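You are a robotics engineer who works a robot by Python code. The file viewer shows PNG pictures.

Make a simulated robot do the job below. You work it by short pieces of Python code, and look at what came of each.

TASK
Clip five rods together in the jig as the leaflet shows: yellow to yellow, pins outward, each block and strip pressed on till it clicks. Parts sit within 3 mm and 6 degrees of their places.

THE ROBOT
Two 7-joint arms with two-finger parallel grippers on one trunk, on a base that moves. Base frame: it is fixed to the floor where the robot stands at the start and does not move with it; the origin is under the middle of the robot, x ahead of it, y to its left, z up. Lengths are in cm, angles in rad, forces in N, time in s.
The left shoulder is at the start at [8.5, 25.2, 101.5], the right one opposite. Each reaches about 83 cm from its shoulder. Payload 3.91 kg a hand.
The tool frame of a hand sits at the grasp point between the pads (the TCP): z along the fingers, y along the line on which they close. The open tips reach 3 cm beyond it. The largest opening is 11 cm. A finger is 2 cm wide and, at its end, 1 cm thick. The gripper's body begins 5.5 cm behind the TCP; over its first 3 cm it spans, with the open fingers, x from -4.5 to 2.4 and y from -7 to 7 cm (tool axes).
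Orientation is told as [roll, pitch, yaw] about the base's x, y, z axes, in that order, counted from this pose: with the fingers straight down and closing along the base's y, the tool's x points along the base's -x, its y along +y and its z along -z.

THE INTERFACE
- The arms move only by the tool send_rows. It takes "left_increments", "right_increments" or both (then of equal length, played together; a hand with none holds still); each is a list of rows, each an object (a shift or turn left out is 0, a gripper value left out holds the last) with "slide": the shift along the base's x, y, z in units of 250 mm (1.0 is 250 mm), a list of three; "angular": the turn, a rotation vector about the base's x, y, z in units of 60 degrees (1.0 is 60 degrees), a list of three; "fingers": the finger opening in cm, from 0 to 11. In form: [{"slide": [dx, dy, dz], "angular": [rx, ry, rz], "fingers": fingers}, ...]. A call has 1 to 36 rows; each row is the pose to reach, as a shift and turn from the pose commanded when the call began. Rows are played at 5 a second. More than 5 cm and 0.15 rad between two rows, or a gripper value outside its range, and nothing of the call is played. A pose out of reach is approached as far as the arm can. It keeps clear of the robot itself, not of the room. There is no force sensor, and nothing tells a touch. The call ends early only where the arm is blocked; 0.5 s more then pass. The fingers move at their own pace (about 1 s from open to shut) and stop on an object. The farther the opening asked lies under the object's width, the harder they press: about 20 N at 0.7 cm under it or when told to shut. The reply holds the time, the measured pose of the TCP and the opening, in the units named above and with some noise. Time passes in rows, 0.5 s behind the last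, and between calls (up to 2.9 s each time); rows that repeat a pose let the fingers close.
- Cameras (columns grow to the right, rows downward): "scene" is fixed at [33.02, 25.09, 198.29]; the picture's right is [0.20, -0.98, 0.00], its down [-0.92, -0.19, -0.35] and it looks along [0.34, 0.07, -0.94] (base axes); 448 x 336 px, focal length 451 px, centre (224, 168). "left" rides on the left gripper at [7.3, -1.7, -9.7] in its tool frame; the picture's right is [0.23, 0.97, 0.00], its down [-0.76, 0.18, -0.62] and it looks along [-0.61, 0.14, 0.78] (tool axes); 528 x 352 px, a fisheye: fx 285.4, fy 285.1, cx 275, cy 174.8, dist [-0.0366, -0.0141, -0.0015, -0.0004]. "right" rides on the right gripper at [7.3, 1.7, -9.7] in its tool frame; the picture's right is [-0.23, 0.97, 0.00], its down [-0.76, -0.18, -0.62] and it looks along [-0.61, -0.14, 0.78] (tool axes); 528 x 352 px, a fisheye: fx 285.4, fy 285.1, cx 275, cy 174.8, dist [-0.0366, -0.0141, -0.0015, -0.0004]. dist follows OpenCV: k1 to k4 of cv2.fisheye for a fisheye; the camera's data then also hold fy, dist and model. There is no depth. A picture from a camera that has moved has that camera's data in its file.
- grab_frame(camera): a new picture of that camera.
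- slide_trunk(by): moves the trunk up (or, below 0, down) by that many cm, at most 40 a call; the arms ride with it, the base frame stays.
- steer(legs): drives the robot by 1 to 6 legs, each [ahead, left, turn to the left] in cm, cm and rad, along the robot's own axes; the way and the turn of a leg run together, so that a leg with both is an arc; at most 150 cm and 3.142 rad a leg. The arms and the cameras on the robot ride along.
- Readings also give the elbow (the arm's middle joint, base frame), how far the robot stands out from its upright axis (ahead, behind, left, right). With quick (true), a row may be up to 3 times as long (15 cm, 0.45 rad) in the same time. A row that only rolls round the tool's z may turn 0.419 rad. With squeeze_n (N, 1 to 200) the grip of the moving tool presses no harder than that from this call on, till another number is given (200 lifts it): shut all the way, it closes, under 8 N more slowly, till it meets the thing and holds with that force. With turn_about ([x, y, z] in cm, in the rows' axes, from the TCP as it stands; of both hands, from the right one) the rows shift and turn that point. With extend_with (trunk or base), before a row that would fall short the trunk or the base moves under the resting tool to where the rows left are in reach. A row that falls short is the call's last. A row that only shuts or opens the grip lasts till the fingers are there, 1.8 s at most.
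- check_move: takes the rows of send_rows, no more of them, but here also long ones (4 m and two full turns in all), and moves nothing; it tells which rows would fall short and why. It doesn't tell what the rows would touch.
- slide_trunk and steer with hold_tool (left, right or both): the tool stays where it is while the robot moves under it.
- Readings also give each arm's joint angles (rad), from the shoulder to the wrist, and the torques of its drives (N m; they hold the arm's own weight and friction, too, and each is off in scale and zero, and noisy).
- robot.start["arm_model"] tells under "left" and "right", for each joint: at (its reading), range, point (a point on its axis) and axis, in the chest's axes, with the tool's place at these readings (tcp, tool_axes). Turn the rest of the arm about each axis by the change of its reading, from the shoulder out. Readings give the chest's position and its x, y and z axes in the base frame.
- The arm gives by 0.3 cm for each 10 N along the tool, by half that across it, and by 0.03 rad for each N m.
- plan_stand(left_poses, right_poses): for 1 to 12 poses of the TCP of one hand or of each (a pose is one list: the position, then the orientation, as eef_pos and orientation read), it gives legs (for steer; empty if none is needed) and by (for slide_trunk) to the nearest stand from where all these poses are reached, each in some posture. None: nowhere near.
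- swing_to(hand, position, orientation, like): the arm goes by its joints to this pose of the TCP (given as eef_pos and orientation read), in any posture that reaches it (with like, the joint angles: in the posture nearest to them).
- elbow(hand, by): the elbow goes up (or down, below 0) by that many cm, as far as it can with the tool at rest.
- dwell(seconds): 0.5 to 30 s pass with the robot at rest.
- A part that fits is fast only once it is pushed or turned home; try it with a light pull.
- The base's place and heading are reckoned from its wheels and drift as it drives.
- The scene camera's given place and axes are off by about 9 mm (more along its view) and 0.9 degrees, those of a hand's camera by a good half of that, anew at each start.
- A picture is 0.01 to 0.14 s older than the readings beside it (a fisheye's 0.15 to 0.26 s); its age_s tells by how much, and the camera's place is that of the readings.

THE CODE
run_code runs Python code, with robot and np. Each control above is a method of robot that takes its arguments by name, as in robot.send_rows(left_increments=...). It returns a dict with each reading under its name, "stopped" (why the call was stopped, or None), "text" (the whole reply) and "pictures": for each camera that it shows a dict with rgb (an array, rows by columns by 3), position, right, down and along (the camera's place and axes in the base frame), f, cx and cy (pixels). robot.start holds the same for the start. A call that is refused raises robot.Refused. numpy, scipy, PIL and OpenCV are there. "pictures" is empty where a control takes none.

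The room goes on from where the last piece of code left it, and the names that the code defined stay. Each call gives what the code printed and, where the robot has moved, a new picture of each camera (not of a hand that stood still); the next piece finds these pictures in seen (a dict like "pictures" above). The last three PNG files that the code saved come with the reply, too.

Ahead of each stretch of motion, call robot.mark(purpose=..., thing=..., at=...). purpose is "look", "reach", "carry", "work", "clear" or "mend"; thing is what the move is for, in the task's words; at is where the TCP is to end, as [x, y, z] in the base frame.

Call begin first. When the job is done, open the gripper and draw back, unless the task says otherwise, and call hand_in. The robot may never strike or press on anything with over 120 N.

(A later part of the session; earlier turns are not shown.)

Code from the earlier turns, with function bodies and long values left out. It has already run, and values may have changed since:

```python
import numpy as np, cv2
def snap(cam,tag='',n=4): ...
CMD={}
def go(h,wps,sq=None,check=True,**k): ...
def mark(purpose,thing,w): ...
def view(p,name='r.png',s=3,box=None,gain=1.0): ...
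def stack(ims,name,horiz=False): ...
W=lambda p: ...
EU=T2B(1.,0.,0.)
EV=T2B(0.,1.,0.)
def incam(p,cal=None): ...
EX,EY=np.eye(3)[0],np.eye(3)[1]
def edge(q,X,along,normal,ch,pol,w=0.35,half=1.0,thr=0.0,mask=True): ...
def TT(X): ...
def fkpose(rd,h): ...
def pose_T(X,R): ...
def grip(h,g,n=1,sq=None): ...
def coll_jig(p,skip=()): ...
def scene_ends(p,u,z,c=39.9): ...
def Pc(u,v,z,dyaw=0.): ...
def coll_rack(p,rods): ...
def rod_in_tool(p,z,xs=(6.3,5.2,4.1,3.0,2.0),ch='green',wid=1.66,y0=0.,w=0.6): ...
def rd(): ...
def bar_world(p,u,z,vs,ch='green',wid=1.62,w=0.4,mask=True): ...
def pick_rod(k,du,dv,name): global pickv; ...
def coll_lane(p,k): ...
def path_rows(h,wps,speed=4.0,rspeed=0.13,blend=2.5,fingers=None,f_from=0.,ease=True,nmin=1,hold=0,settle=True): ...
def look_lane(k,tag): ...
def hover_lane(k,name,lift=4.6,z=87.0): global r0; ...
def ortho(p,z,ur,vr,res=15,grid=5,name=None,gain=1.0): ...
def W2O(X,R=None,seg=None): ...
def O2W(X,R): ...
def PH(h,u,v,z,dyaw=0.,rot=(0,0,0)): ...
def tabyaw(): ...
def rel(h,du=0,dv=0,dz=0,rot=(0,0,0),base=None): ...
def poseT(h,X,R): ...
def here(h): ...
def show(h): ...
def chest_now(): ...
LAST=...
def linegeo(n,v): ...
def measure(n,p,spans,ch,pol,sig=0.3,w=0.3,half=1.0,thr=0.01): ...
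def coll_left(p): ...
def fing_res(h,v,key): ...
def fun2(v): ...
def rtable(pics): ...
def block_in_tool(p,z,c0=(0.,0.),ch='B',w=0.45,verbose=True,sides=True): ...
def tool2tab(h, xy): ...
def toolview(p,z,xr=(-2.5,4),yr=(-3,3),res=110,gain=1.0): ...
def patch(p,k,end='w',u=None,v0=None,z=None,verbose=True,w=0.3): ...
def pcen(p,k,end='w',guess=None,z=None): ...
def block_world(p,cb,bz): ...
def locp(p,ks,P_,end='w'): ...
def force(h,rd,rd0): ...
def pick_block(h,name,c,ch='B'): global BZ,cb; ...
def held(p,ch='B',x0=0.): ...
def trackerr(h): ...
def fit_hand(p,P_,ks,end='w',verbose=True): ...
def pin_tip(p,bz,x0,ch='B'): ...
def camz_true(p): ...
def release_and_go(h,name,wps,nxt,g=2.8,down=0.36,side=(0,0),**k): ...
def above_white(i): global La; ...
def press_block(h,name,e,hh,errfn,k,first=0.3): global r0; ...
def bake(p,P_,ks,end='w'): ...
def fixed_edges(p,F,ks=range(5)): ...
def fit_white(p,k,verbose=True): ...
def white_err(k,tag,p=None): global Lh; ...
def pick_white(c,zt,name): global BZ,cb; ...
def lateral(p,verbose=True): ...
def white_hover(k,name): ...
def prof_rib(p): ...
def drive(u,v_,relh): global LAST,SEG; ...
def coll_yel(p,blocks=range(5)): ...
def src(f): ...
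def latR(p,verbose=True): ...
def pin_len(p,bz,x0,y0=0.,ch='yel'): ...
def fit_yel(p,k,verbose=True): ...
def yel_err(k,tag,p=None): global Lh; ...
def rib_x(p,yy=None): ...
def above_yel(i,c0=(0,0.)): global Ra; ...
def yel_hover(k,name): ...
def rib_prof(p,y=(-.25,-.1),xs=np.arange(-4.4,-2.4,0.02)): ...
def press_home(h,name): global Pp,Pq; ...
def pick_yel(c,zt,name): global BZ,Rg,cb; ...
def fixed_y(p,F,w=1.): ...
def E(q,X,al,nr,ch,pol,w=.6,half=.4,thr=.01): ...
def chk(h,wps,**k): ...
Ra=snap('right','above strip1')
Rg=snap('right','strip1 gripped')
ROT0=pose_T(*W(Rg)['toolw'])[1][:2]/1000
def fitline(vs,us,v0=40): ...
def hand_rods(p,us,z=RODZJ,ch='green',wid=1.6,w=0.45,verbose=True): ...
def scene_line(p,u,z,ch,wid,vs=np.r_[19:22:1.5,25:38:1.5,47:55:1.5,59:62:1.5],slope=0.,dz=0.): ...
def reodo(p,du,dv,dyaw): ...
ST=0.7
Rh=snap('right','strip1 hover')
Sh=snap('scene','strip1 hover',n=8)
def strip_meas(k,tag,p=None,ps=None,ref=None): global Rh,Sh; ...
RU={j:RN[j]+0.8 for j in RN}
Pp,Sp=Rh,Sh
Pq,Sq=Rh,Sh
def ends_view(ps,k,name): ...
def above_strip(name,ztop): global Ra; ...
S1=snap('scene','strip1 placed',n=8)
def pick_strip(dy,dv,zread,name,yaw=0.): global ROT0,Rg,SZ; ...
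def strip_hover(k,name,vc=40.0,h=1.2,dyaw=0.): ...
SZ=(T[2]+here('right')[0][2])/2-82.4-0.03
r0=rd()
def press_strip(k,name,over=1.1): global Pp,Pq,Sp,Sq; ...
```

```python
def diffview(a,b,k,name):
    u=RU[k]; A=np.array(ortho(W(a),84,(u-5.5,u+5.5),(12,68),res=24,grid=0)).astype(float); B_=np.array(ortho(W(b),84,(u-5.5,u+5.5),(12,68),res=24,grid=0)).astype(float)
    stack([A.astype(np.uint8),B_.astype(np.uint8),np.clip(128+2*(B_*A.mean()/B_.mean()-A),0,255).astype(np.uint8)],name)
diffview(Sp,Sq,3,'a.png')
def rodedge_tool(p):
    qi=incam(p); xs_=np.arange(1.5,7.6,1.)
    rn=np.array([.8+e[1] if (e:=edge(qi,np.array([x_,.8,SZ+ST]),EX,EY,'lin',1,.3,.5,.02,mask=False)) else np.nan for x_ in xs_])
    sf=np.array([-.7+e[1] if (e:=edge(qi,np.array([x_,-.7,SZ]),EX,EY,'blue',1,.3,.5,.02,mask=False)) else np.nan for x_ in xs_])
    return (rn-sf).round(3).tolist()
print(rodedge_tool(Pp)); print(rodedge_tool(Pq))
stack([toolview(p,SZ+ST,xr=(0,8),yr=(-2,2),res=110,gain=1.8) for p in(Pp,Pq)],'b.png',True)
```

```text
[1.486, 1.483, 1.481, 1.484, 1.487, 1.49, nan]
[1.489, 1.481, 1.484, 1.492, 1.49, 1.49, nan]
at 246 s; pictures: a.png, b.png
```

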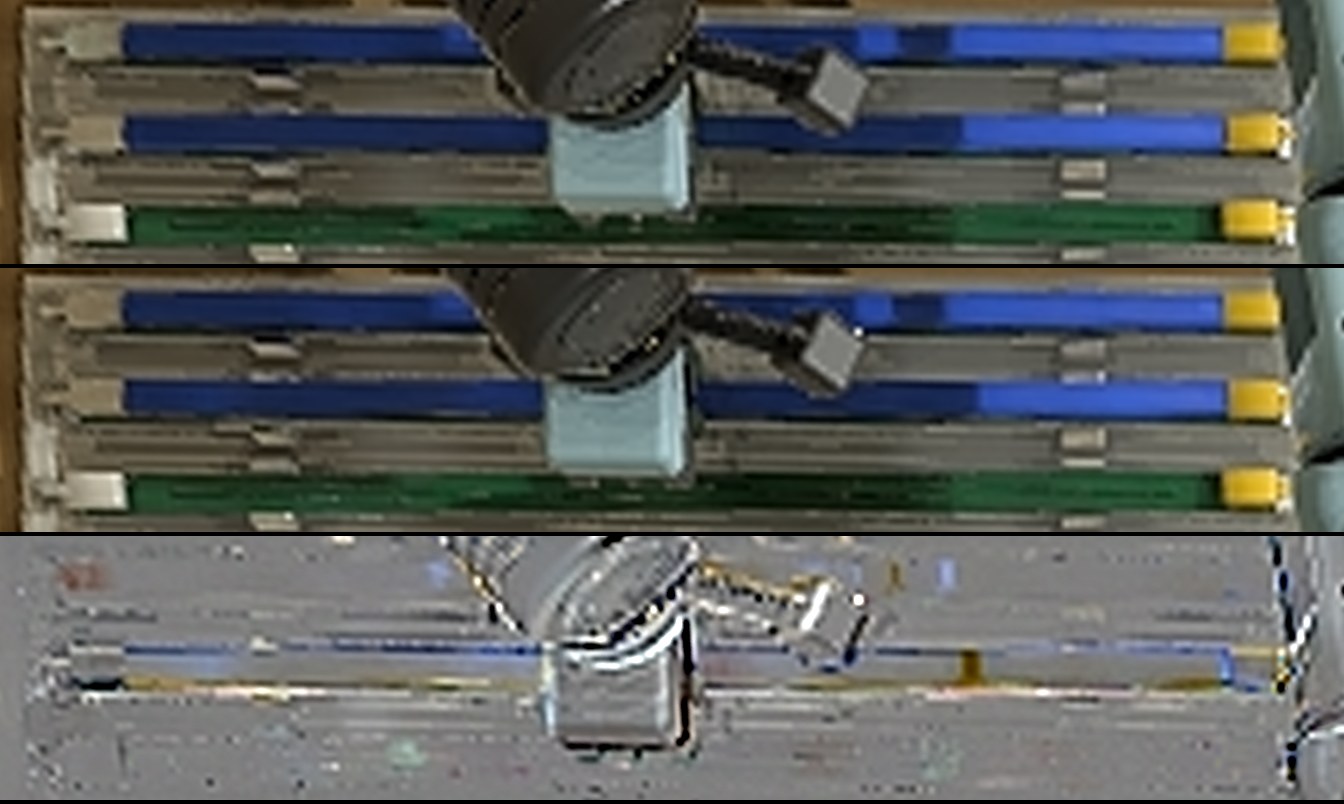

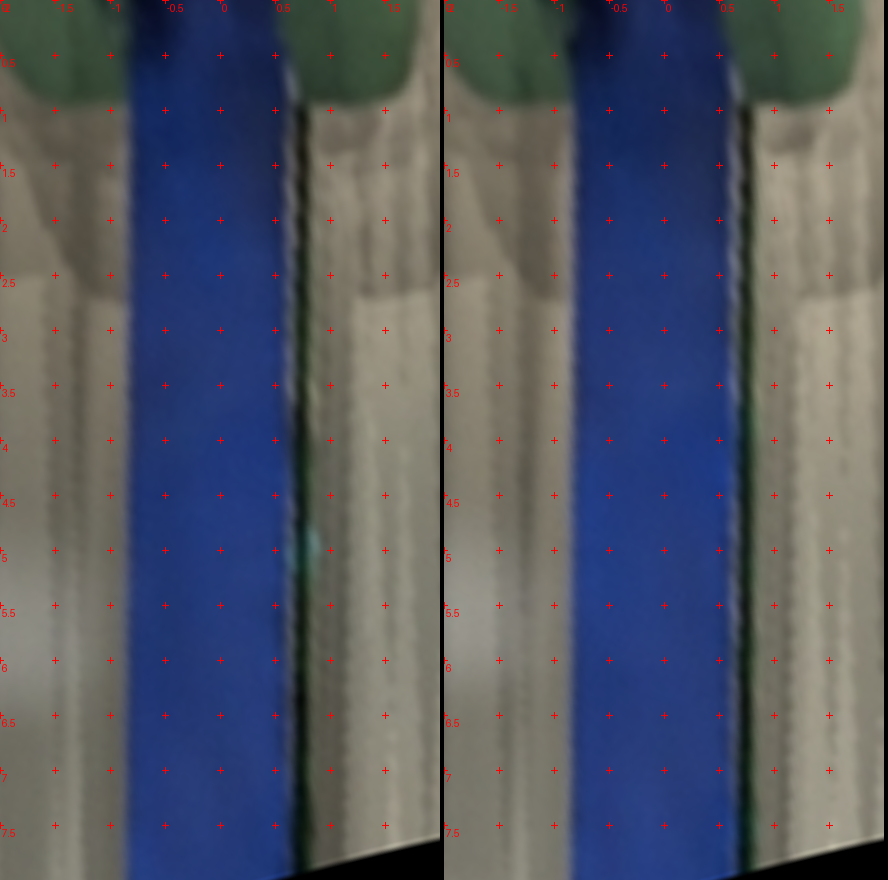

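```python
w=PH('right',98.95,39.9,87.3)
p=release_and_go('right','blue strip 2',[rel('right',-1.0,0,3.2,base=w),w],'blue strip 3',g=2.05,down=0.55,side=(-0.03,0.1))
S2=snap('scene','strip2 placed',n=8)
c,zt=above_strip('strip3',82.4)
ortho(W(S2),84.0,(52,75),(12,68),res=22,grid=2,name='a.png',gain=1.2)
```

```text
t=246.8 right T=[66.68 39.95 86.5 ] rot=[ 6.  1. -5.] err=[-0.05  0.05  0.08] gap=1.3 q=[ 2.1   1.09 -1.39  2.2   1.61 -1.68  0.68] el=[ 83.  15. 102.] tq=[12.14, -0.55, 6.2, -0.92, -0.12, 0.06, 0.21]
t=247.4 right T=[66.76 39.99 86.22] rot=[-3.  0. -4.] err=[ 0.03  0.09 -0.2 ] gap=2.09 q=[ 2.1   1.09 -1.39  2.2   1.61 -1.69  0.68] el=[ 84.  15. 102.] tq=[14.18, -0.5, 6.62, -1.0, 0.02, -0.14, 0.05]
t=250.3 right T=[98.88 40.   87.13] rot=[-3.  0. -4.] err=[-0.07  0.1  -0.17] gap=2.09 q=[ 2.11  1.12 -1.37  1.13  1.48 -1.7  -0.42] el=[ 84.  14. 103.] tq=[16.91, 0.5, 6.26, 0.12, -0.09, 0.0, 0.01]
tool [98.9, 39.95, 87.12] [-3.3, -0.5, -3.6] far [-0.824, -5.096, 2.0, 0.0] near [0.537, -2.456, 10.0, 0.007] next far [-3.826, -5.597, 6.0, 0.002] next near [-2.569, -0.512, 6.0, 0.009]
at 250 s; pictures: scene, right, b.png, a.png
```

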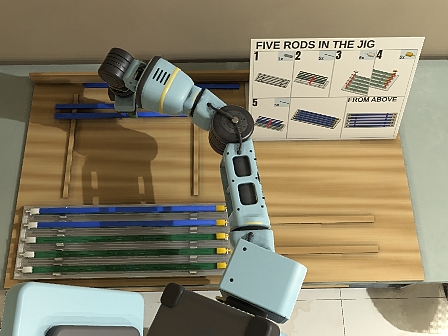

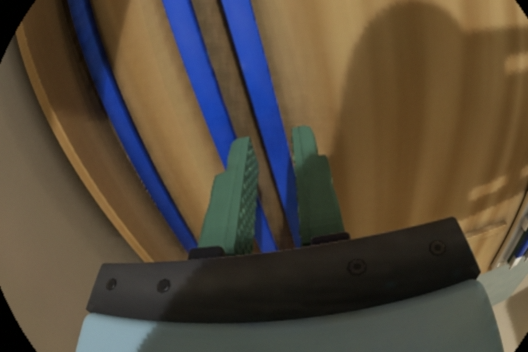

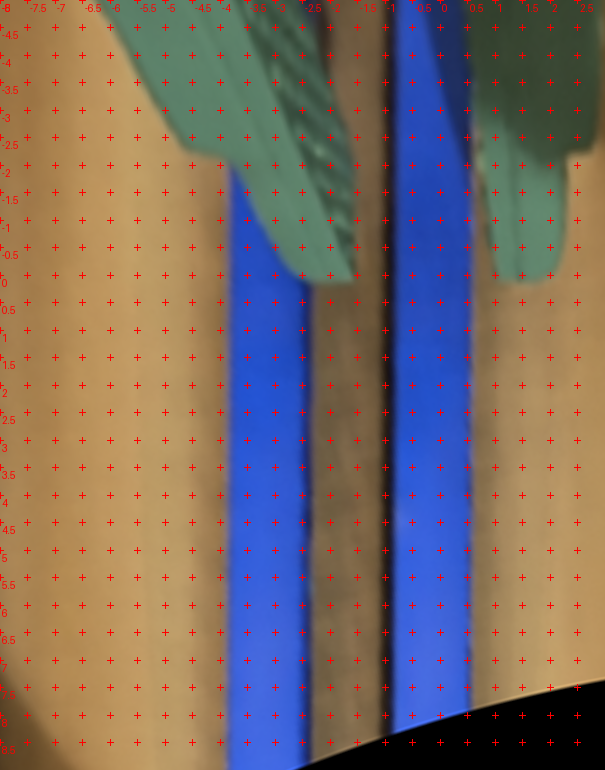

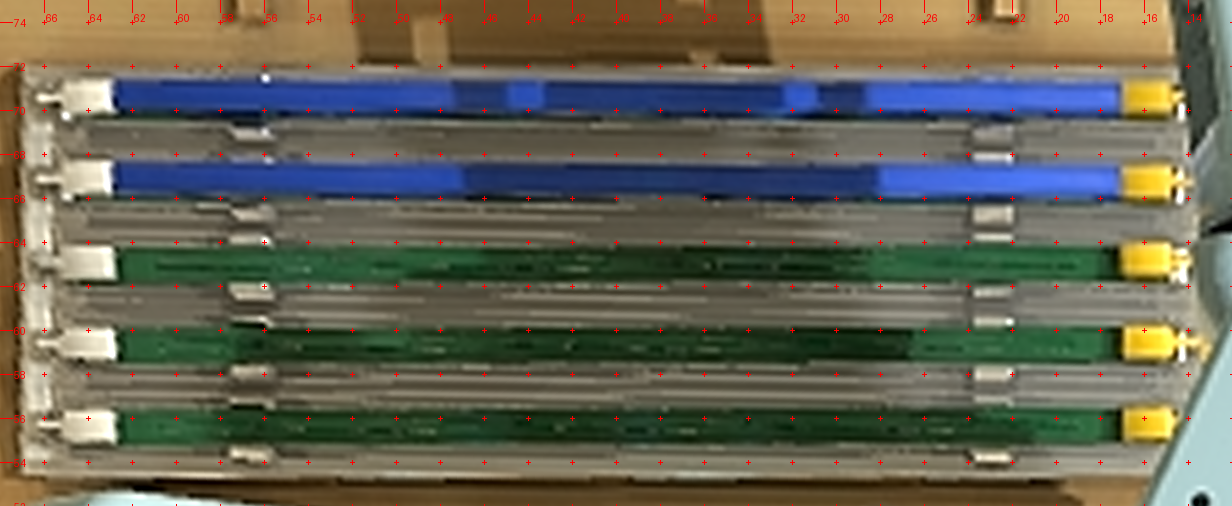

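```python
def pick_strip(dy,dv,zread,name,yaw=0.):
    global Rg,ROT0,SZ
    d=tool2tab('right',(0,dy)); z0=CMD['right'][0][2]+0.3*trackerr('right')[2]
    go('right',[rel('right',d[0],dv,-0.5,rot=(0,0,yaw)),rel('right',d[0],dv,zread-z0,rot=(0,0,yaw))],speed=0.9,blend=0.2,settle=False)
    assert trackerr('right')[2]<0.3,'fingers landed on something'
    grip('right',0.); assert 1.2<LAST['right_finger_gap']<1.5
    Rg=snap('right',name+' gripped'); T,rr=pose_T(*W(Rg)['toolw']); ROT0=rr[:2]/1000; print('gripped',T,rr)
    return T
T=pick_strip(-0.04,0,84.96,'blue strip 3',yaw=0.002)
SZ=(T[2]+here('right')[0][2])/2-82.4-0.03; print('SZ',SZ)
print('lane3 faces',[(round(E(W(p),[63.16,17.0,84.08],EU,EV,'R',-1),3),round(E(W(p),[63.16,63,83.28],EU,EV,'R',1),3)) for p in(S1,S2)])
m=strip_hover(2,'blue strip 3',vc=40.05-0.1+(T[1]-39.98),h=1.1,dyaw=0.)
```

```text
t=251.4 right T=[98.96 39.82 85.01] rot=[-2. -0.  4.] err=[-0.03 -0.08 -0.  ] gap=2.09 q=[ 2.07  1.12 -1.37  1.14  1.48 -1.66 -0.42] el=[ 83.  14. 102.] tq=[16.71, 0.18, 6.68, -0.46, -0.14, -0.04, -0.1]
t=252.0 right T=[98.96 39.83 85.02] rot=[-2. -0.  4.] err=[-0.03 -0.07  0.01] gap=1.3 q=[ 2.07  1.12 -1.36  1.14  1.48 -1.66 -0.43] el=[ 84.  14. 101.] tq=[16.54, 0.99, 6.57, -0.21, -0.1, -0.05, 0.03]
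gripped [98.97 39.84 84.98] [-2.21 -0.94  3.84]
SZ 2.5713762570981102
lane3 faces [(np.float64(17.064), np.float64(63.1)), (np.float64(17.058), np.float64(63.098))]
t=255.5 right T=[63.01 39.77 87.58] rot=[-2. -0.  4.] err=[-0.13 -0.04 -0.12] gap=1.3 q=[ 2.12  1.01 -1.38  2.25  1.65 -1.71  0.81] el=[ 83.  18. 103.] tq=[14.48, 0.57, 6.63, -1.39, -0.06, 0.0, 0.07]
blue strip 3 hover: tool [63.06, 39.77, 87.7] [-3.2, 0.2, 4.0] cam off [0.079, 0.035] height 1.18 | du map 0.003 direct 0.026 (slope 2.3) sy 0.026 | dyaw hand -2.0 scene slope -1.7 | ends 17.08 63.08 centre 40.08
at 256 s; pictures: scene, right, b.png
```

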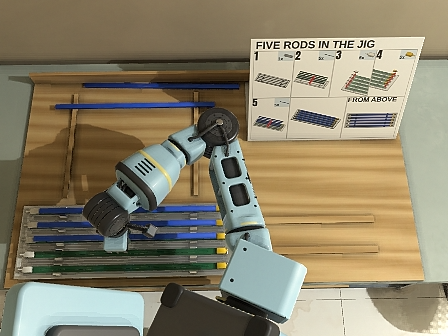

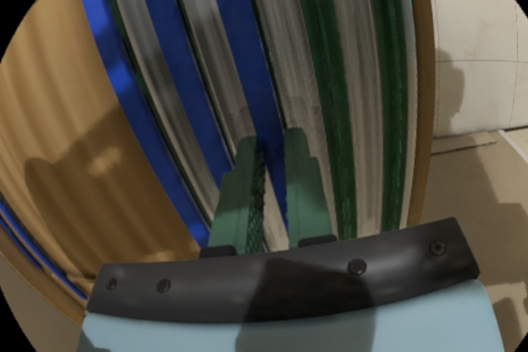

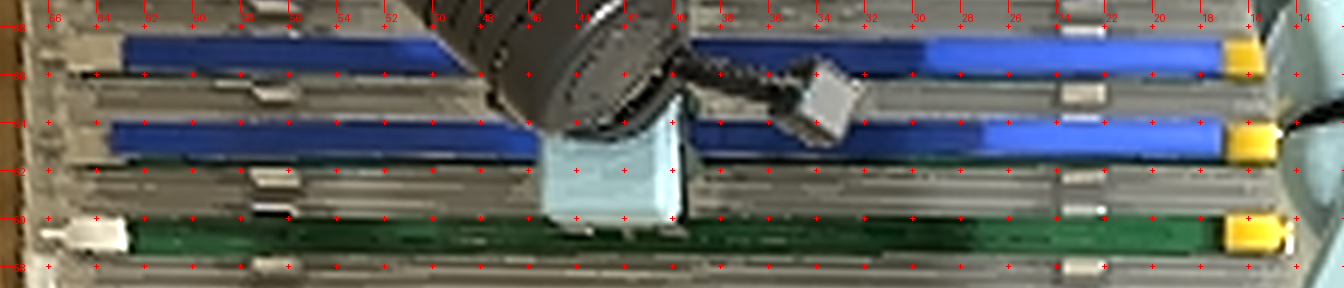

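```python
r0=rd()
mark('work','blue strip 3',rel('right',0,0,-1.2))
go('right',[rel('right',-0.03,-0.01,-0.3),rel('right',-0.03,-0.01,-1.2)],speed=0.3,blend=0.05,ease=False,hold=1)
m=strip_meas(2,'strip3 touch'); print('F',force('right',LAST,r0))
ends_view([Sh],2,'b.png')
```

```text
t=257.0 right T=[63.09 39.86 86.63] rot=[-4. -2.  2.] err=[-0.02  0.06  0.13] gap=1.3 q=[ 2.1   1.02 -1.39  2.26  1.62 -1.69  0.81] el=[ 83.  17. 102.] tq=[12.92, 0.43, 6.04, -1.12, -0.17, -0.07, -0.07]
strip3 touch: tool [63.11, 39.84, 86.58] [-4.1, -0.6, 2.7] cam off [0.091, 0.06] height 0.09 | du map -0.059 direct 0.023 (slope 1.2) sy 0.022 | dyaw hand -2.4 scene slope -0.3 | ends 17.07 63.00 centre 40.03
F [-0.2 -0.1  3.7]
at 257 s; pictures: scene, right, b.png
```

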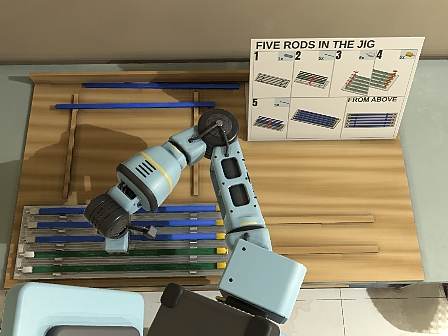

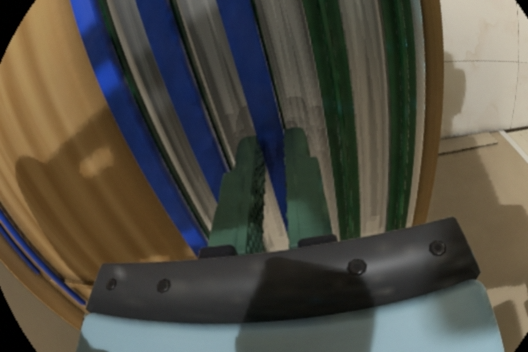

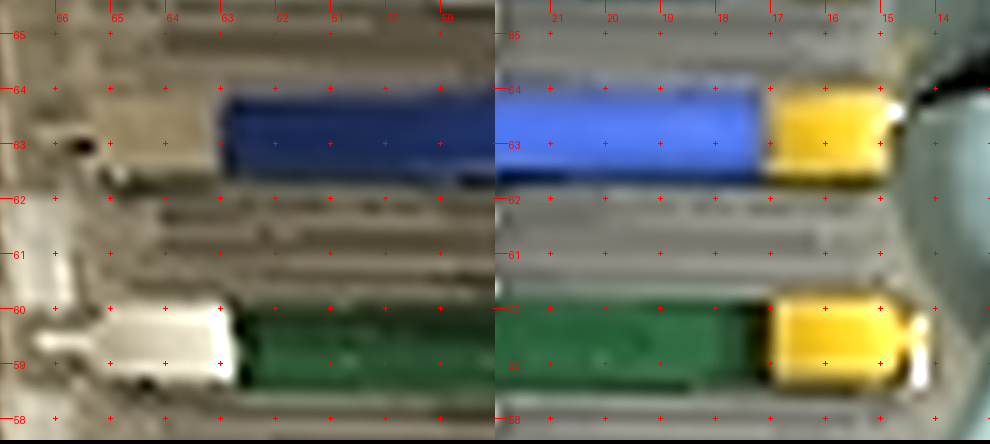

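```python
_=press_strip(2,'strip3')
diffview(Sp,Sq,2,'a.png'); print(rodedge_tool(Pp)); print(rodedge_tool(Pq))
```

```text
t=258.1 right T=[63.06 39.83 86.5 ] rot=[ 2. -3.  3.] err=[-0.04  0.03  0.97] gap=1.31 q=[ 2.09  1.02 -1.39  2.26  1.61 -1.69  0.81] el=[ 83.  18. 102.] tq=[5.75, 0.03, 0.88, -0.86, -0.29, 0.52, 0.0]
F [ 1.37 -2.57 24.98]
strip3 pressed: tool [63.13, 39.83, 86.48] [3.3, -3.1, 3.4] cam off [0.051, 0.071] height 0.00 | du map -0.051 direct 0.004 (slope 0.2) sy 0.008 | dyaw hand -1.1 scene slope -0.3 | ends 17.07 63.04 centre 40.05
t=259.2 right T=[63.07 39.71 86.9 ] rot=[-4.  1.  4.] err=[-0.04 -0.09 -0.1 ] gap=1.27 q=[ 2.1   1.02 -1.38  2.26  1.63 -1.7   0.81] el=[ 83.  18. 102.] tq=[14.56, 0.23, 6.75, -1.21, -0.04, 0.09, 0.05]
F [ 0.6  -0.24 -0.26]
strip3 pulled: tool [63.12, 39.71, 86.93] [-3.0, 1.5, 3.9] cam off [0.087, -0.026] height 0.35 | du map -0.095 direct 0.027 (slope 1.1) sy -0.003 | dyaw hand -2.4 scene slope -2.4 | ends 16.93 62.90 centre 39.91
white outer 65.27 yellow far 63.87 yellow near 62.42
white outer 65.24 yellow far 64.01 yellow near 62.59
[1.49, 1.483, 1.485, 1.494, 1.493, 1.492, nan]
[1.501, 1.491, 1.495, 1.508, 1.504, 1.507, nan]
at 259 s; pictures: scene, b.png, a.png
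```

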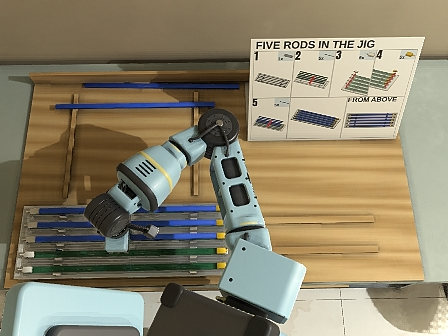

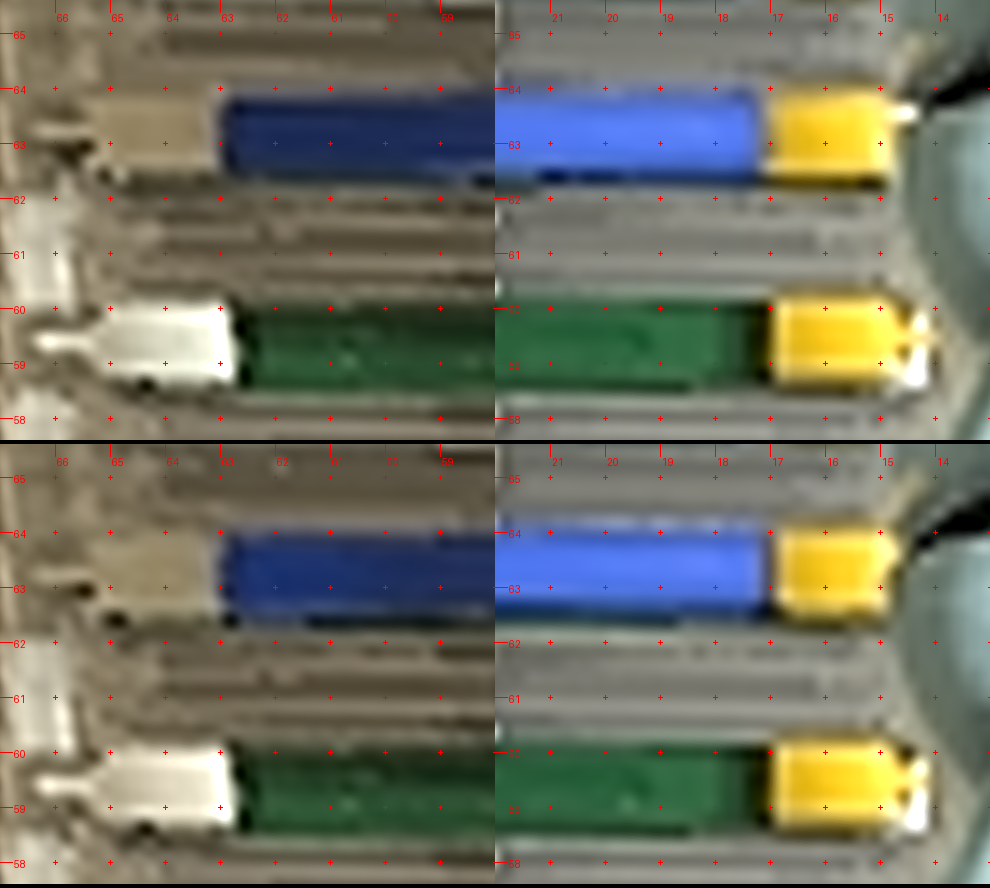

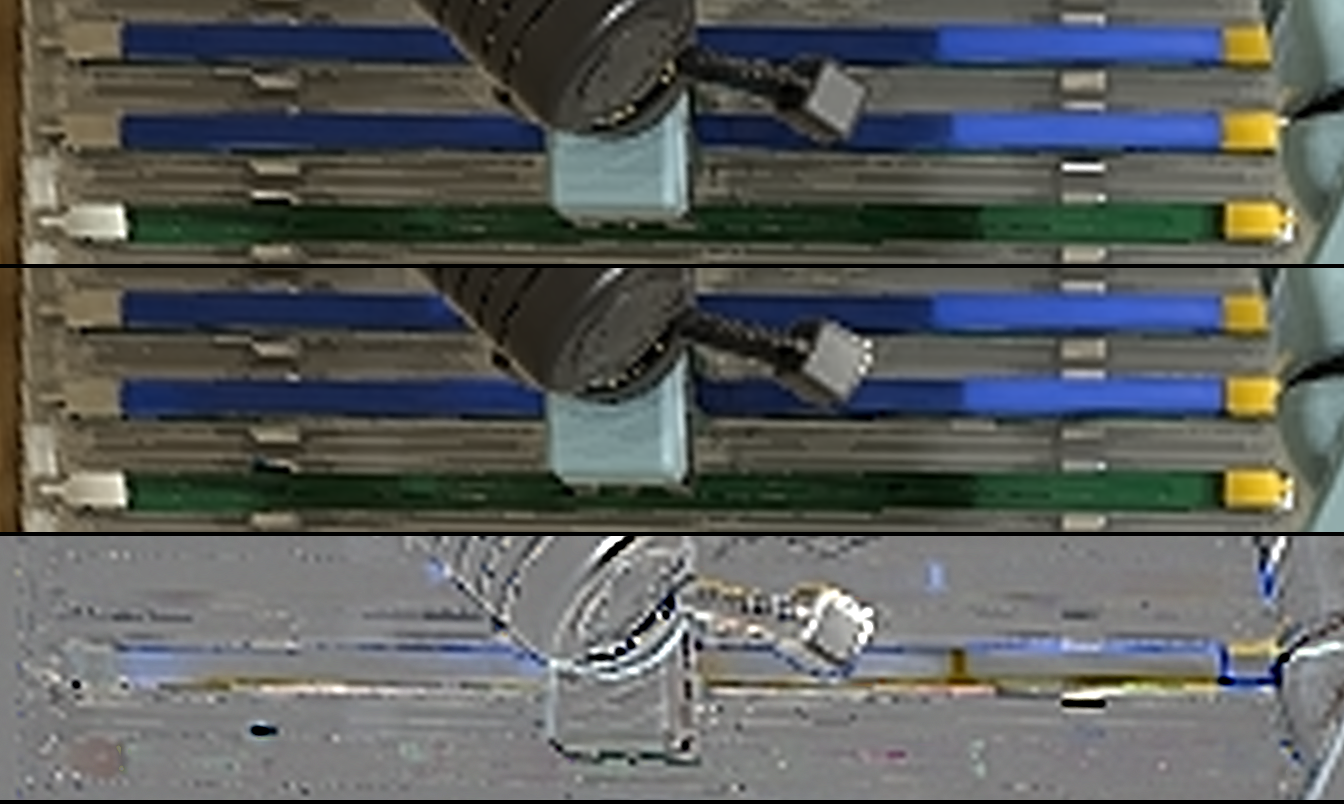

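```python
w=PH('right',102.08,39.9,87.3)
p=release_and_go('right','blue strip 3',[rel('right',-1.0,0,3.2,base=w),w],'blue strip 4',g=2.4,down=0.48,side=(-0.03,0.05))
S3=snap('scene','strip3 placed',n=8)
c,zt=above_strip('strip4',82.4)
ortho(W(S3),84.0,(52,75),(12,68),res=22,grid=2,name='a.png',gain=1.2)
toolview(Ra,zt+0.8,xr=(-8,10),yr=(-13,3),res=50,gain=1.2).save('b.png')
view(Ra,'c.png',2)
```

```text
t=260.0 right T=[63.07 39.9  86.5 ] rot=[1. 0. 3.] err=[-0.01  0.05 -0.02] gap=1.27 q=[ 2.09  1.01 -1.38  2.26  1.61 -1.69  0.81] el=[ 83.  18. 102.] tq=[13.19, -0.33, 6.37, -1.7, 0.05, -0.22, -0.08]
t=260.8 right T=[63.06 39.93 86.5 ] rot=[-10.  -0.   2.] err=[-0.01  0.07 -0.02] gap=2.43 q=[ 2.09  1.01 -1.38  2.25  1.62 -1.7   0.81] el=[ 83.  18. 102.] tq=[14.28, 0.47, 6.96, -0.79, -0.14, 0.03, 0.08]
t=263.9 right T=[102.16  39.94  87.36] rot=[-1. -0.  2.] err=[0.08 0.04 0.06] gap=2.43 q=[ 2.12  1.05 -1.34  0.93  1.44 -1.71 -0.56] el=[ 83.  16. 102.] tq=[17.96, 0.25, 5.78, -0.09, -0.18, -0.06, 0.08]
tool [102.18, 39.84, 87.34] [-0.6, -0.7, 3.6] far [-0.657, 3.235, 4.0, 0.001] near [0.713, 4.281, 10.0, 0.004] next far [nan, nan, 0.0, nan] next near [nan, nan, 0.0, nan]
at 264 s; pictures: scene, right, a.png, b.png, c.png
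```

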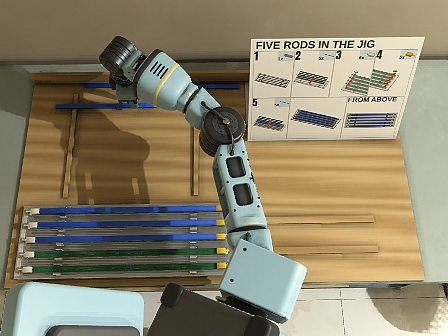

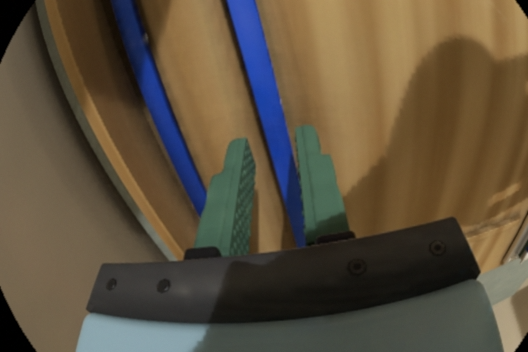

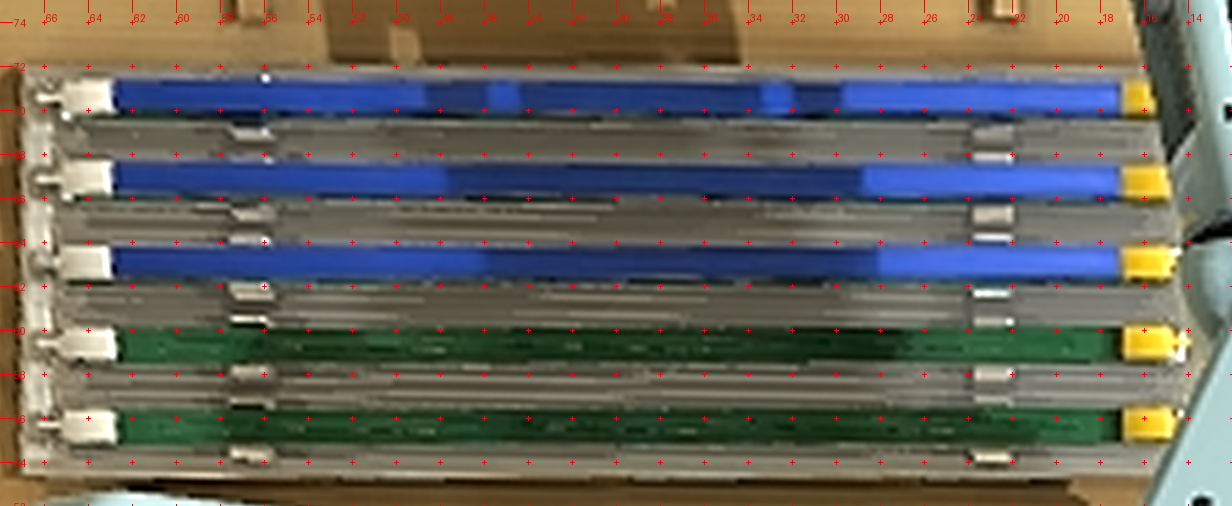

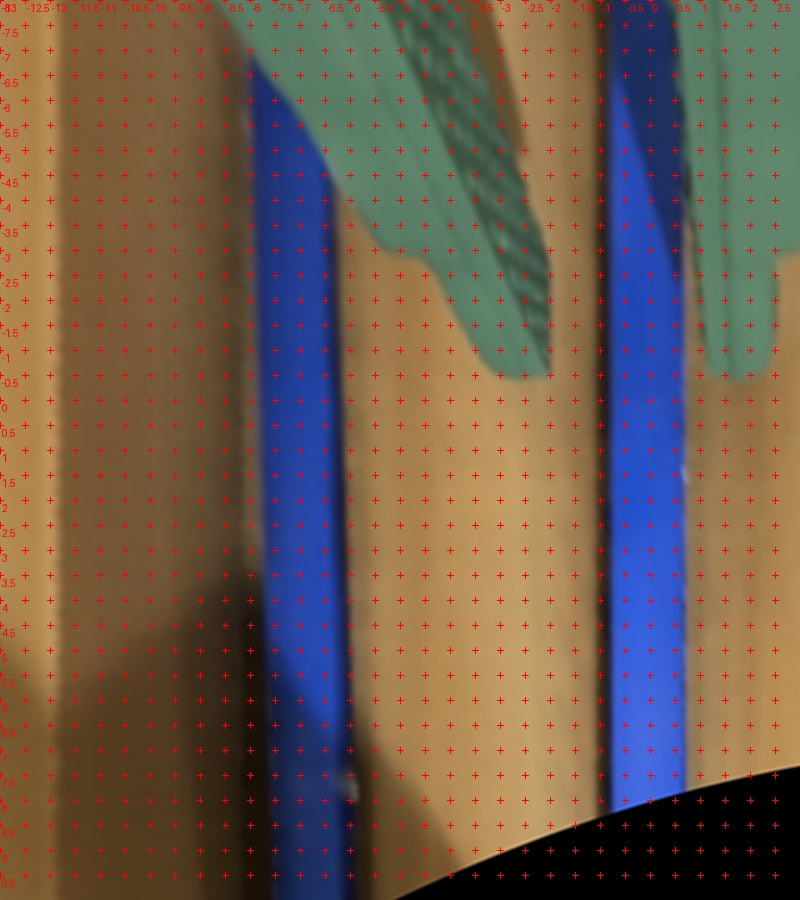

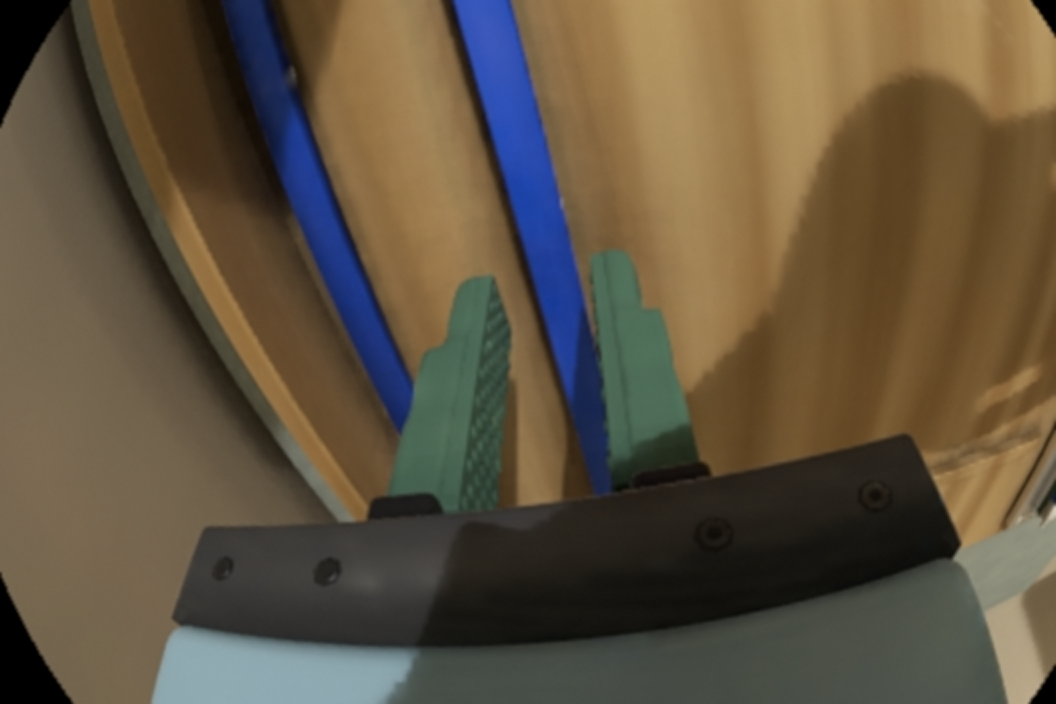

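```python
Ra4=Ra
T=pick_strip(0.04,0,84.95,'blue strip 4'); Rg4=Rg
SZ=(T[2]+here('right')[0][2])/2-82.4-0.03; print('SZ',SZ)
print('lane2 faces',[(round(E(W(p),[59.45,17.0,84.08],EU,EV,'R',-1),3),round(E(W(p),[59.45,63,83.28],EU,EV,'R',1),3)) for p in(S2,S3)])
m=strip_hover(1,'blue strip 4',vc=(T[1]+here('right')[0][1])/2-0.08,h=1.1,dyaw=-0.001)
```

```text
t=265.2 right T=[102.18  39.81  84.85] rot=[ 1. -1.  2.] err=[ 0.14 -0.09 -0.08] gap=2.43 q=[ 2.1   1.06 -1.39  0.95  1.47 -1.65 -0.55] el=[ 83.  16. 102.] tq=[16.91, 0.28, 6.58, -0.06, -0.12, 0.04, 0.01]
t=265.7 right T=[102.01  40.02  84.88] rot=[ 1. -1.  2.] err=[-0.03  0.12 -0.05] gap=1.28 q=[ 2.1   1.06 -1.39  0.94  1.47 -1.65 -0.55] el=[ 83.  16. 102.] tq=[17.79, 0.92, 5.81, 0.06, -0.03, -0.04, 0.07]
gripped [102.05  40.02  84.92] [ 0.25 -1.71  2.06]
SZ 2.470092327139541
lane2 faces [(np.float64(16.96), np.float64(63.06)), (np.float64(16.961), np.float64(63.058))]
t=269.4 right T=[59.49 39.97 87.76] rot=[ 1. -1.  2.] err=[0.05 0.02 0.16] gap=1.28 q=[ 2.14  0.92 -1.38  2.3   1.67 -1.71  0.95] el=[ 82.  20. 102.] tq=[14.33, 0.32, 6.87, -1.23, -0.04, -0.05, 0.03]
blue strip 4 hover: tool [59.49, 39.98, 87.67] [0.5, -1.0, 2.9] cam off [-0.036, 0.0] height 1.22 | du map 0.002 direct -0.000 (slope 0.8) sy 0.027 | dyaw hand -0.2 scene slope -0.1 | ends 17.12 63.13 centre 40.13
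at 269 s; pictures: scene, right, b.png
```

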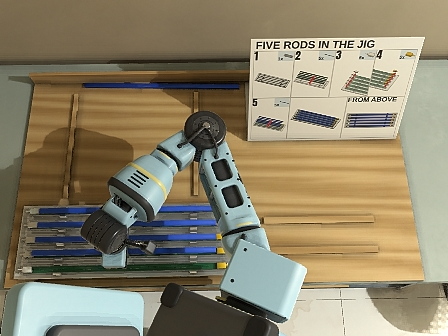

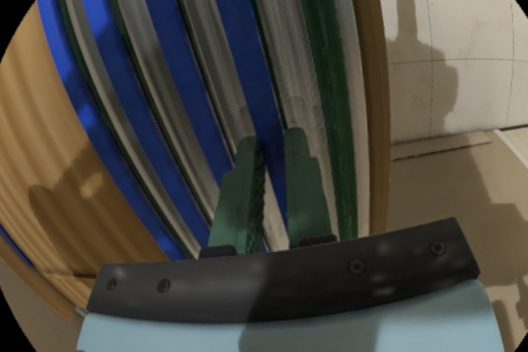

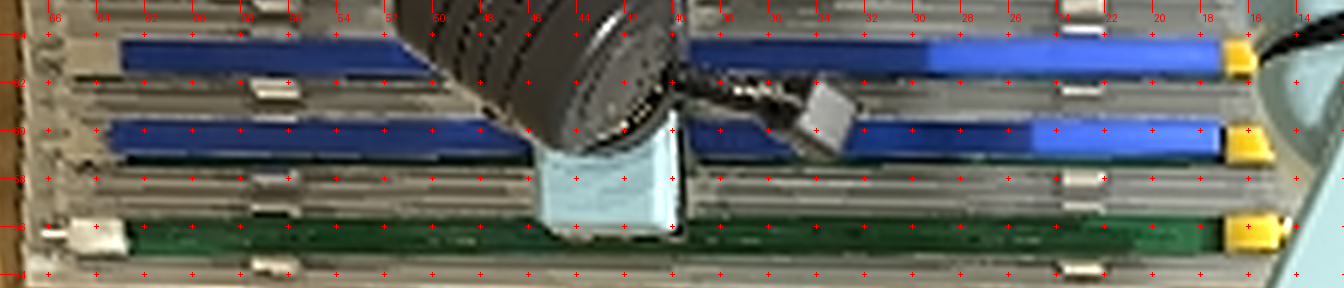

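```python
r0=rd()
mark('work','blue strip 4',rel('right',0,-0.07,-1.2))
go('right',[rel('right',0.0,-0.07,-0.25),rel('right',0.0,-0.07,-1.12)],speed=0.3,blend=0.05,ease=False,hold=1)
m=strip_meas(1,'strip4 touch'); print('F',force('right',LAST,r0))
ends_view([Sh],1,'b.png')
```

```text
t=270.7 right T=[59.47 39.87 86.34] rot=[ 1. -1.  2.] err=[ 0.02 -0.   -0.14] gap=1.28 q=[ 2.12  0.93 -1.4   2.31  1.64 -1.69  0.95] el=[ 82.  21. 102.] tq=[13.32, -0.09, 5.56, -1.36, 0.08, -0.13, -0.08]
strip4 touch: tool [59.5, 39.82, 86.5] [0.6, -1.1, 2.7] cam off [-0.038, 0.0] height 0.05 | du map -0.009 direct 0.009 (slope -0.9) sy 0.025 | dyaw hand -2.0 scene slope 0.0 | ends 16.94 62.87 centre 39.91
F [0.17 0.45 3.64]
at 271 s; pictures: scene, right, b.png
```

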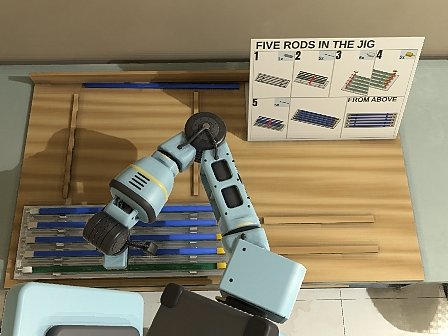

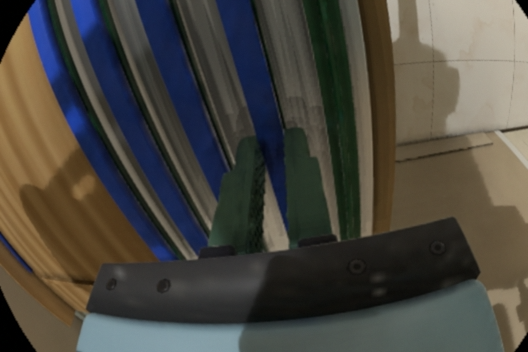

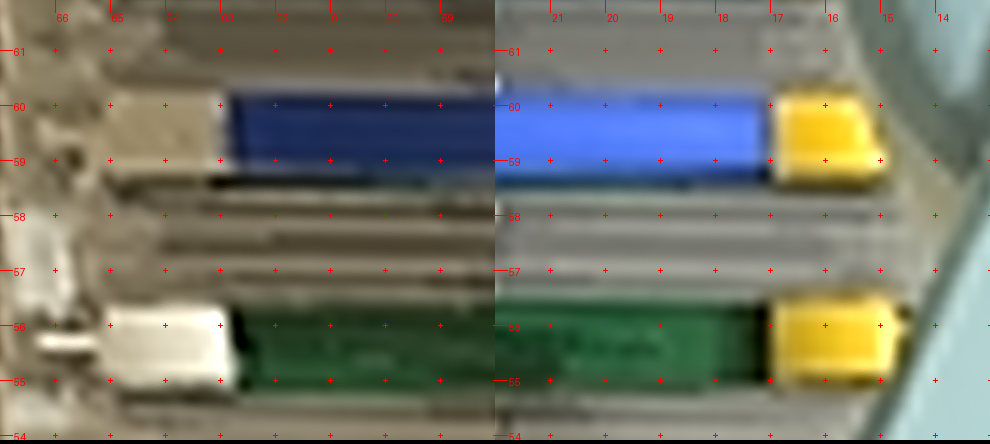

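```python
def press_strip(k,name,over=1.1,dv=0.):
    global Pp,Sp,Pq,Sq
    go('right',[rel('right',0,dv,max(trackerr('right')[2],0)-over)],speed=0.4,ease=False); print('F',force('right',LAST,r0))
    m1=strip_meas(k,name+' pressed'); Pp,Sp=Rh,Sh
    go('right',[rel('right',0,0.04,trackerr('right')[2]+0.55)],speed=0.8,ease=False,hold=1); print('F',force('right',LAST,r0))
    m2=strip_meas(k,name+' pulled'); Pq,Sq=Rh,Sh
    ends_view([Sp,Sq],k,'b.png'); diffview(Sp,Sq,k,'a.png'); print(rodedge_tool(Pp)); print(rodedge_tool(Pq))
    for p in(Sp,Sq):
        q=W(p); u=RU[k]
        print('white outer',round(E(q,[u+.05,65.2,84.08],EU,EV,'B',-1,.5,.25),2),'yellow far',round(E(q,[u+.8,16.2,84.08],EV,EU,'yel',-1,.45,.4),2),'yellow near',round(E(q,[u-.65,16.2,84.08],EV,EU,'yel',1,.45,.4),2))
    return m1,m2
_=press_strip(1,'strip4',over=1.05,dv=0.03)
```

```text
t=271.8 right T=[59.48 39.83 86.45] rot=[ 3. -3.  2.] err=[ 0.03 -0.08  1.02] gap=1.28 q=[ 2.11  0.92 -1.4   2.3   1.62 -1.69  0.95] el=[ 82.  21. 102.] tq=[6.58, -0.44, 0.33, -1.11, -0.65, 0.65, 0.13]
F [ 1.33 -4.57 26.5 ]
strip4 pressed: tool [59.41, 39.81, 86.41] [3.8, -2.5, 2.9] cam off [0.035, -0.0] height -0.04 | du map -0.015 direct 0.003 (slope -1.1) sy 0.007 | dyaw hand -0.9 scene slope -0.4 | ends 16.98 62.97 centre 39.97
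t=272.9 right T=[59.54 39.76 87.02] rot=[-2. -3.  3.] err=[ 0.09 -0.18  0.02] gap=1.28 q=[ 2.12  0.93 -1.38  2.3   1.65 -1.7   0.94] el=[ 82.  20. 102.] tq=[14.43, -0.39, 6.74, -1.22, -0.1, 0.02, 0.05]
F [ 0.55 -0.58  0.26]
strip4 pulled: tool [59.52, 39.86, 87.02] [-0.7, -2.2, 2.2] cam off [0.1, -0.0] height 0.57 | du map -0.202 direct 0.049 (slope -0.5) sy -0.007 | dyaw hand -1.4 scene slope -1.3 | ends 16.96 62.90 centre 39.93
[1.489, 1.482, 1.483, 1.489, 1.486, 1.485, nan]
[1.502, 1.496, 1.491, 1.496, 1.495, 1.497, nan]
white outer 65.43 yellow far 60.14 yellow near 58.73
white outer 65.36 yellow far 60.41 yellow near 59.03
at 273 s; pictures: scene, right, b.png, a.png
```

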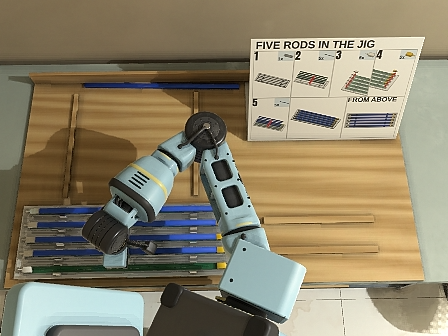

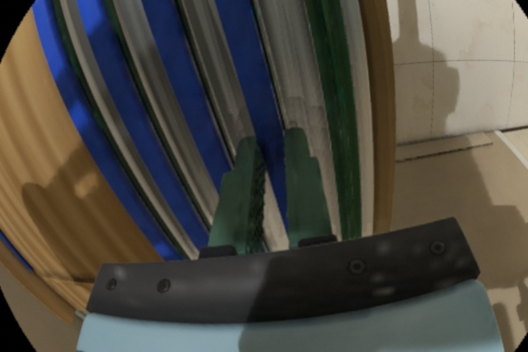

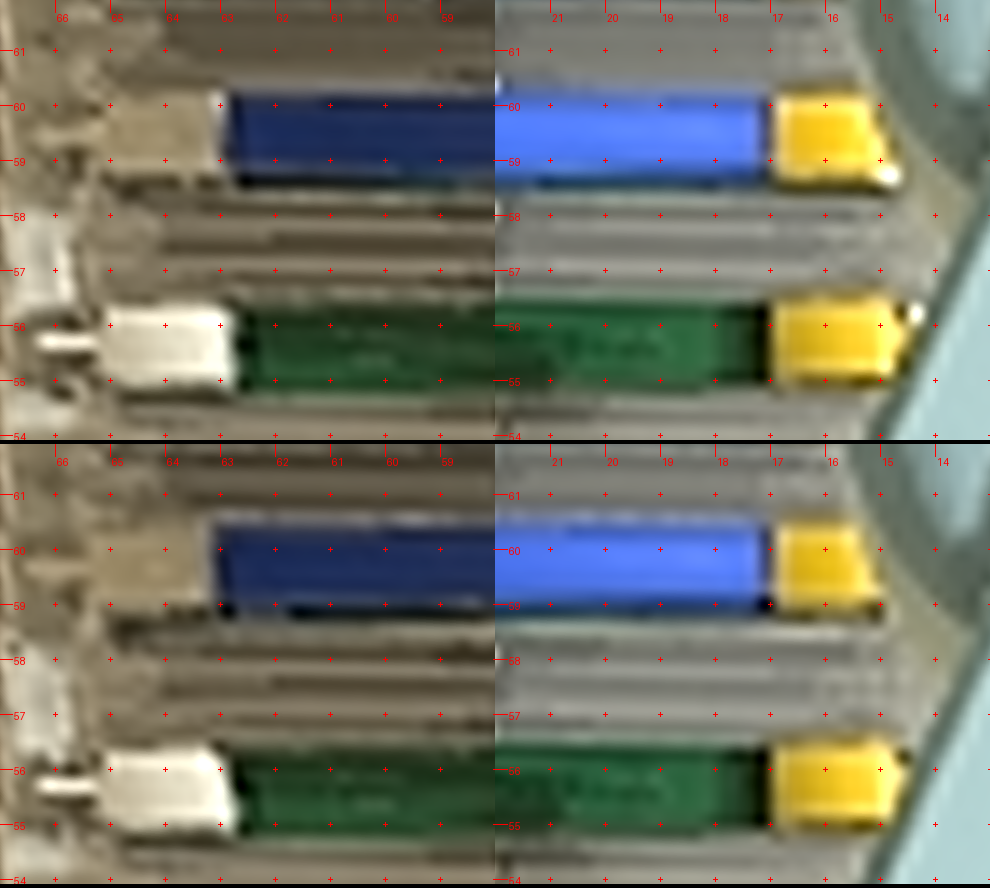

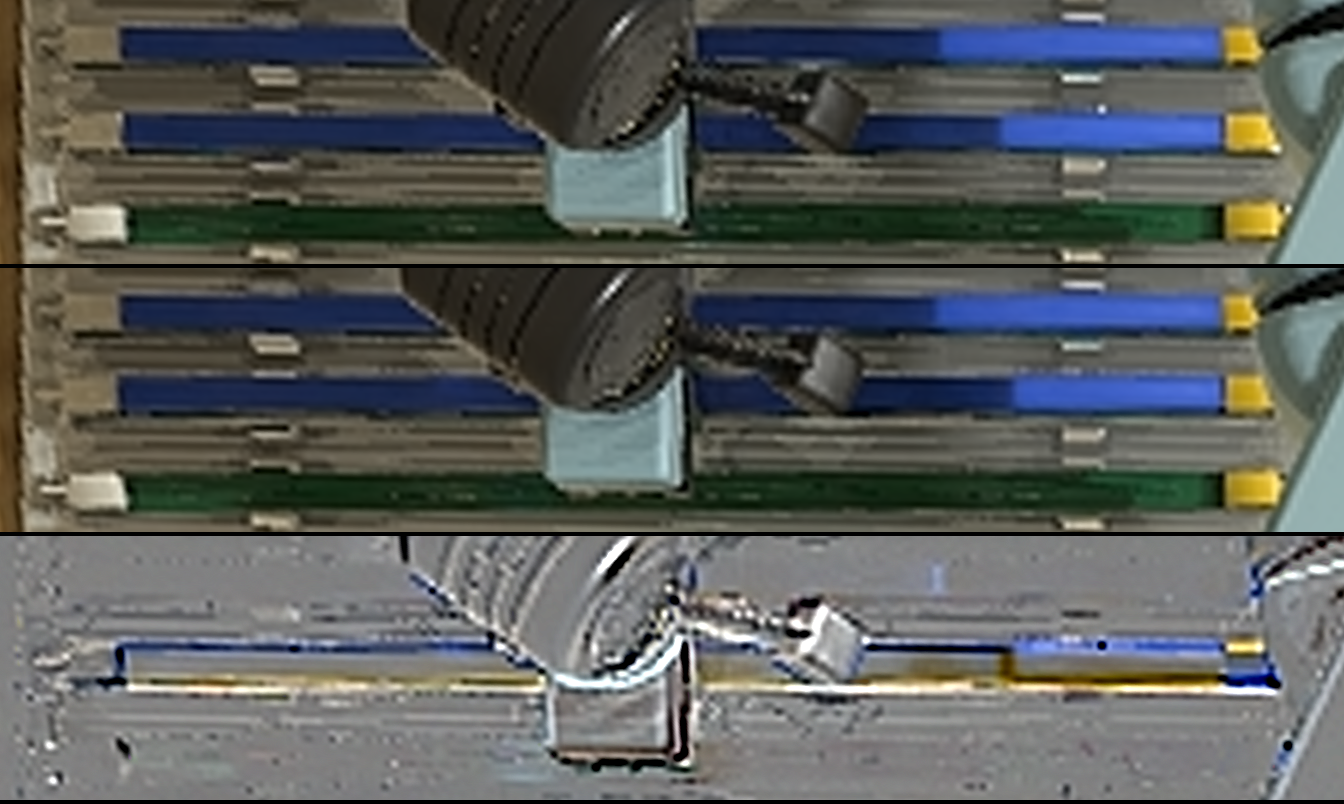

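```python
for p in(Ra4,Rg4):
    q=W(p); vs=np.arange(32,44,1.5)
    print(TT(q['position']).round(2),'far',fitline(vs,[E(q,[109.95+.022*(v_-40),v_,81.6],EV,EU,'BR',-1,.4,.6) for v_ in vs],32.6).round(3),
      'wall top near',fitline(vs,[E(q,[110.7,v_,85.4],EV,EU,'lin',1,.4,.6) for v_ in vs],32.6).round(3),
      'wall top far',fitline(vs,[E(q,[111.7,v_,85.4],EV,EU,'wood',-1,.6,.6) for v_ in vs],32.6).round(3))
stack([ortho(W(p),80.0,(104,126),(28,46),res=30,grid=2,gain=1.2) for p in(Ra4,Rg4)],'a.png',True)
S=snap('scene','before far strip',n=8)
ortho(W(S),81.65,(102,120),(5,62),res=24,grid=1,name='b.png',gain=1.3)
q=W(S); print('rail ends',E(q,[106.7,22.4,81.7],EV,EU,'lin',-1,.6,.4),E(q,[106.7,57.3,81.7],EV,EU,'lin',-1,.6,.4))
vs=np.arange(11,55,1.5); print('far strip',fitline(vs,[E(q,[109.8+.022*(v_-32.6),v_,81.6],EV,EU,'BR',-1,.5,.7) for v_ in vs],32.6), E(q,[108.6,9.7,81.6],EU,EV,'blue',1),E(q,[109.6,55.5,81.6],EU,EV,'blue',-1))
chk('right',[rel('right',0,0,4.5),PH('right',106,32.7,90.5),PH('right',107.6,32.6,86.8,dyaw=-0.02),PH('right',107.7,32.6,84.1,dyaw=-0.02),PH('right',107.6,32.6,92)])
```

```text
[100.26  31.65  97.43] far [109.82  24.25   8.     0.  ] wall top near [110.76  -5.24   8.     0.01] wall top far [111.74  -2.2    8.     0.  ]
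[100.1   31.82  95.  ] far [109.78  25.68   8.     0.  ] wall top near [110.71  -5.     8.     0.01] wall top far [nan nan  0. nan]
rail ends 106.69501793246967 106.58111221460283
far strip [109.81  25.22  30.     0.03] 9.646307092929264 55.48875888602044
every row is in reach
at 273 s; pictures: scene, a.png, b.png
```

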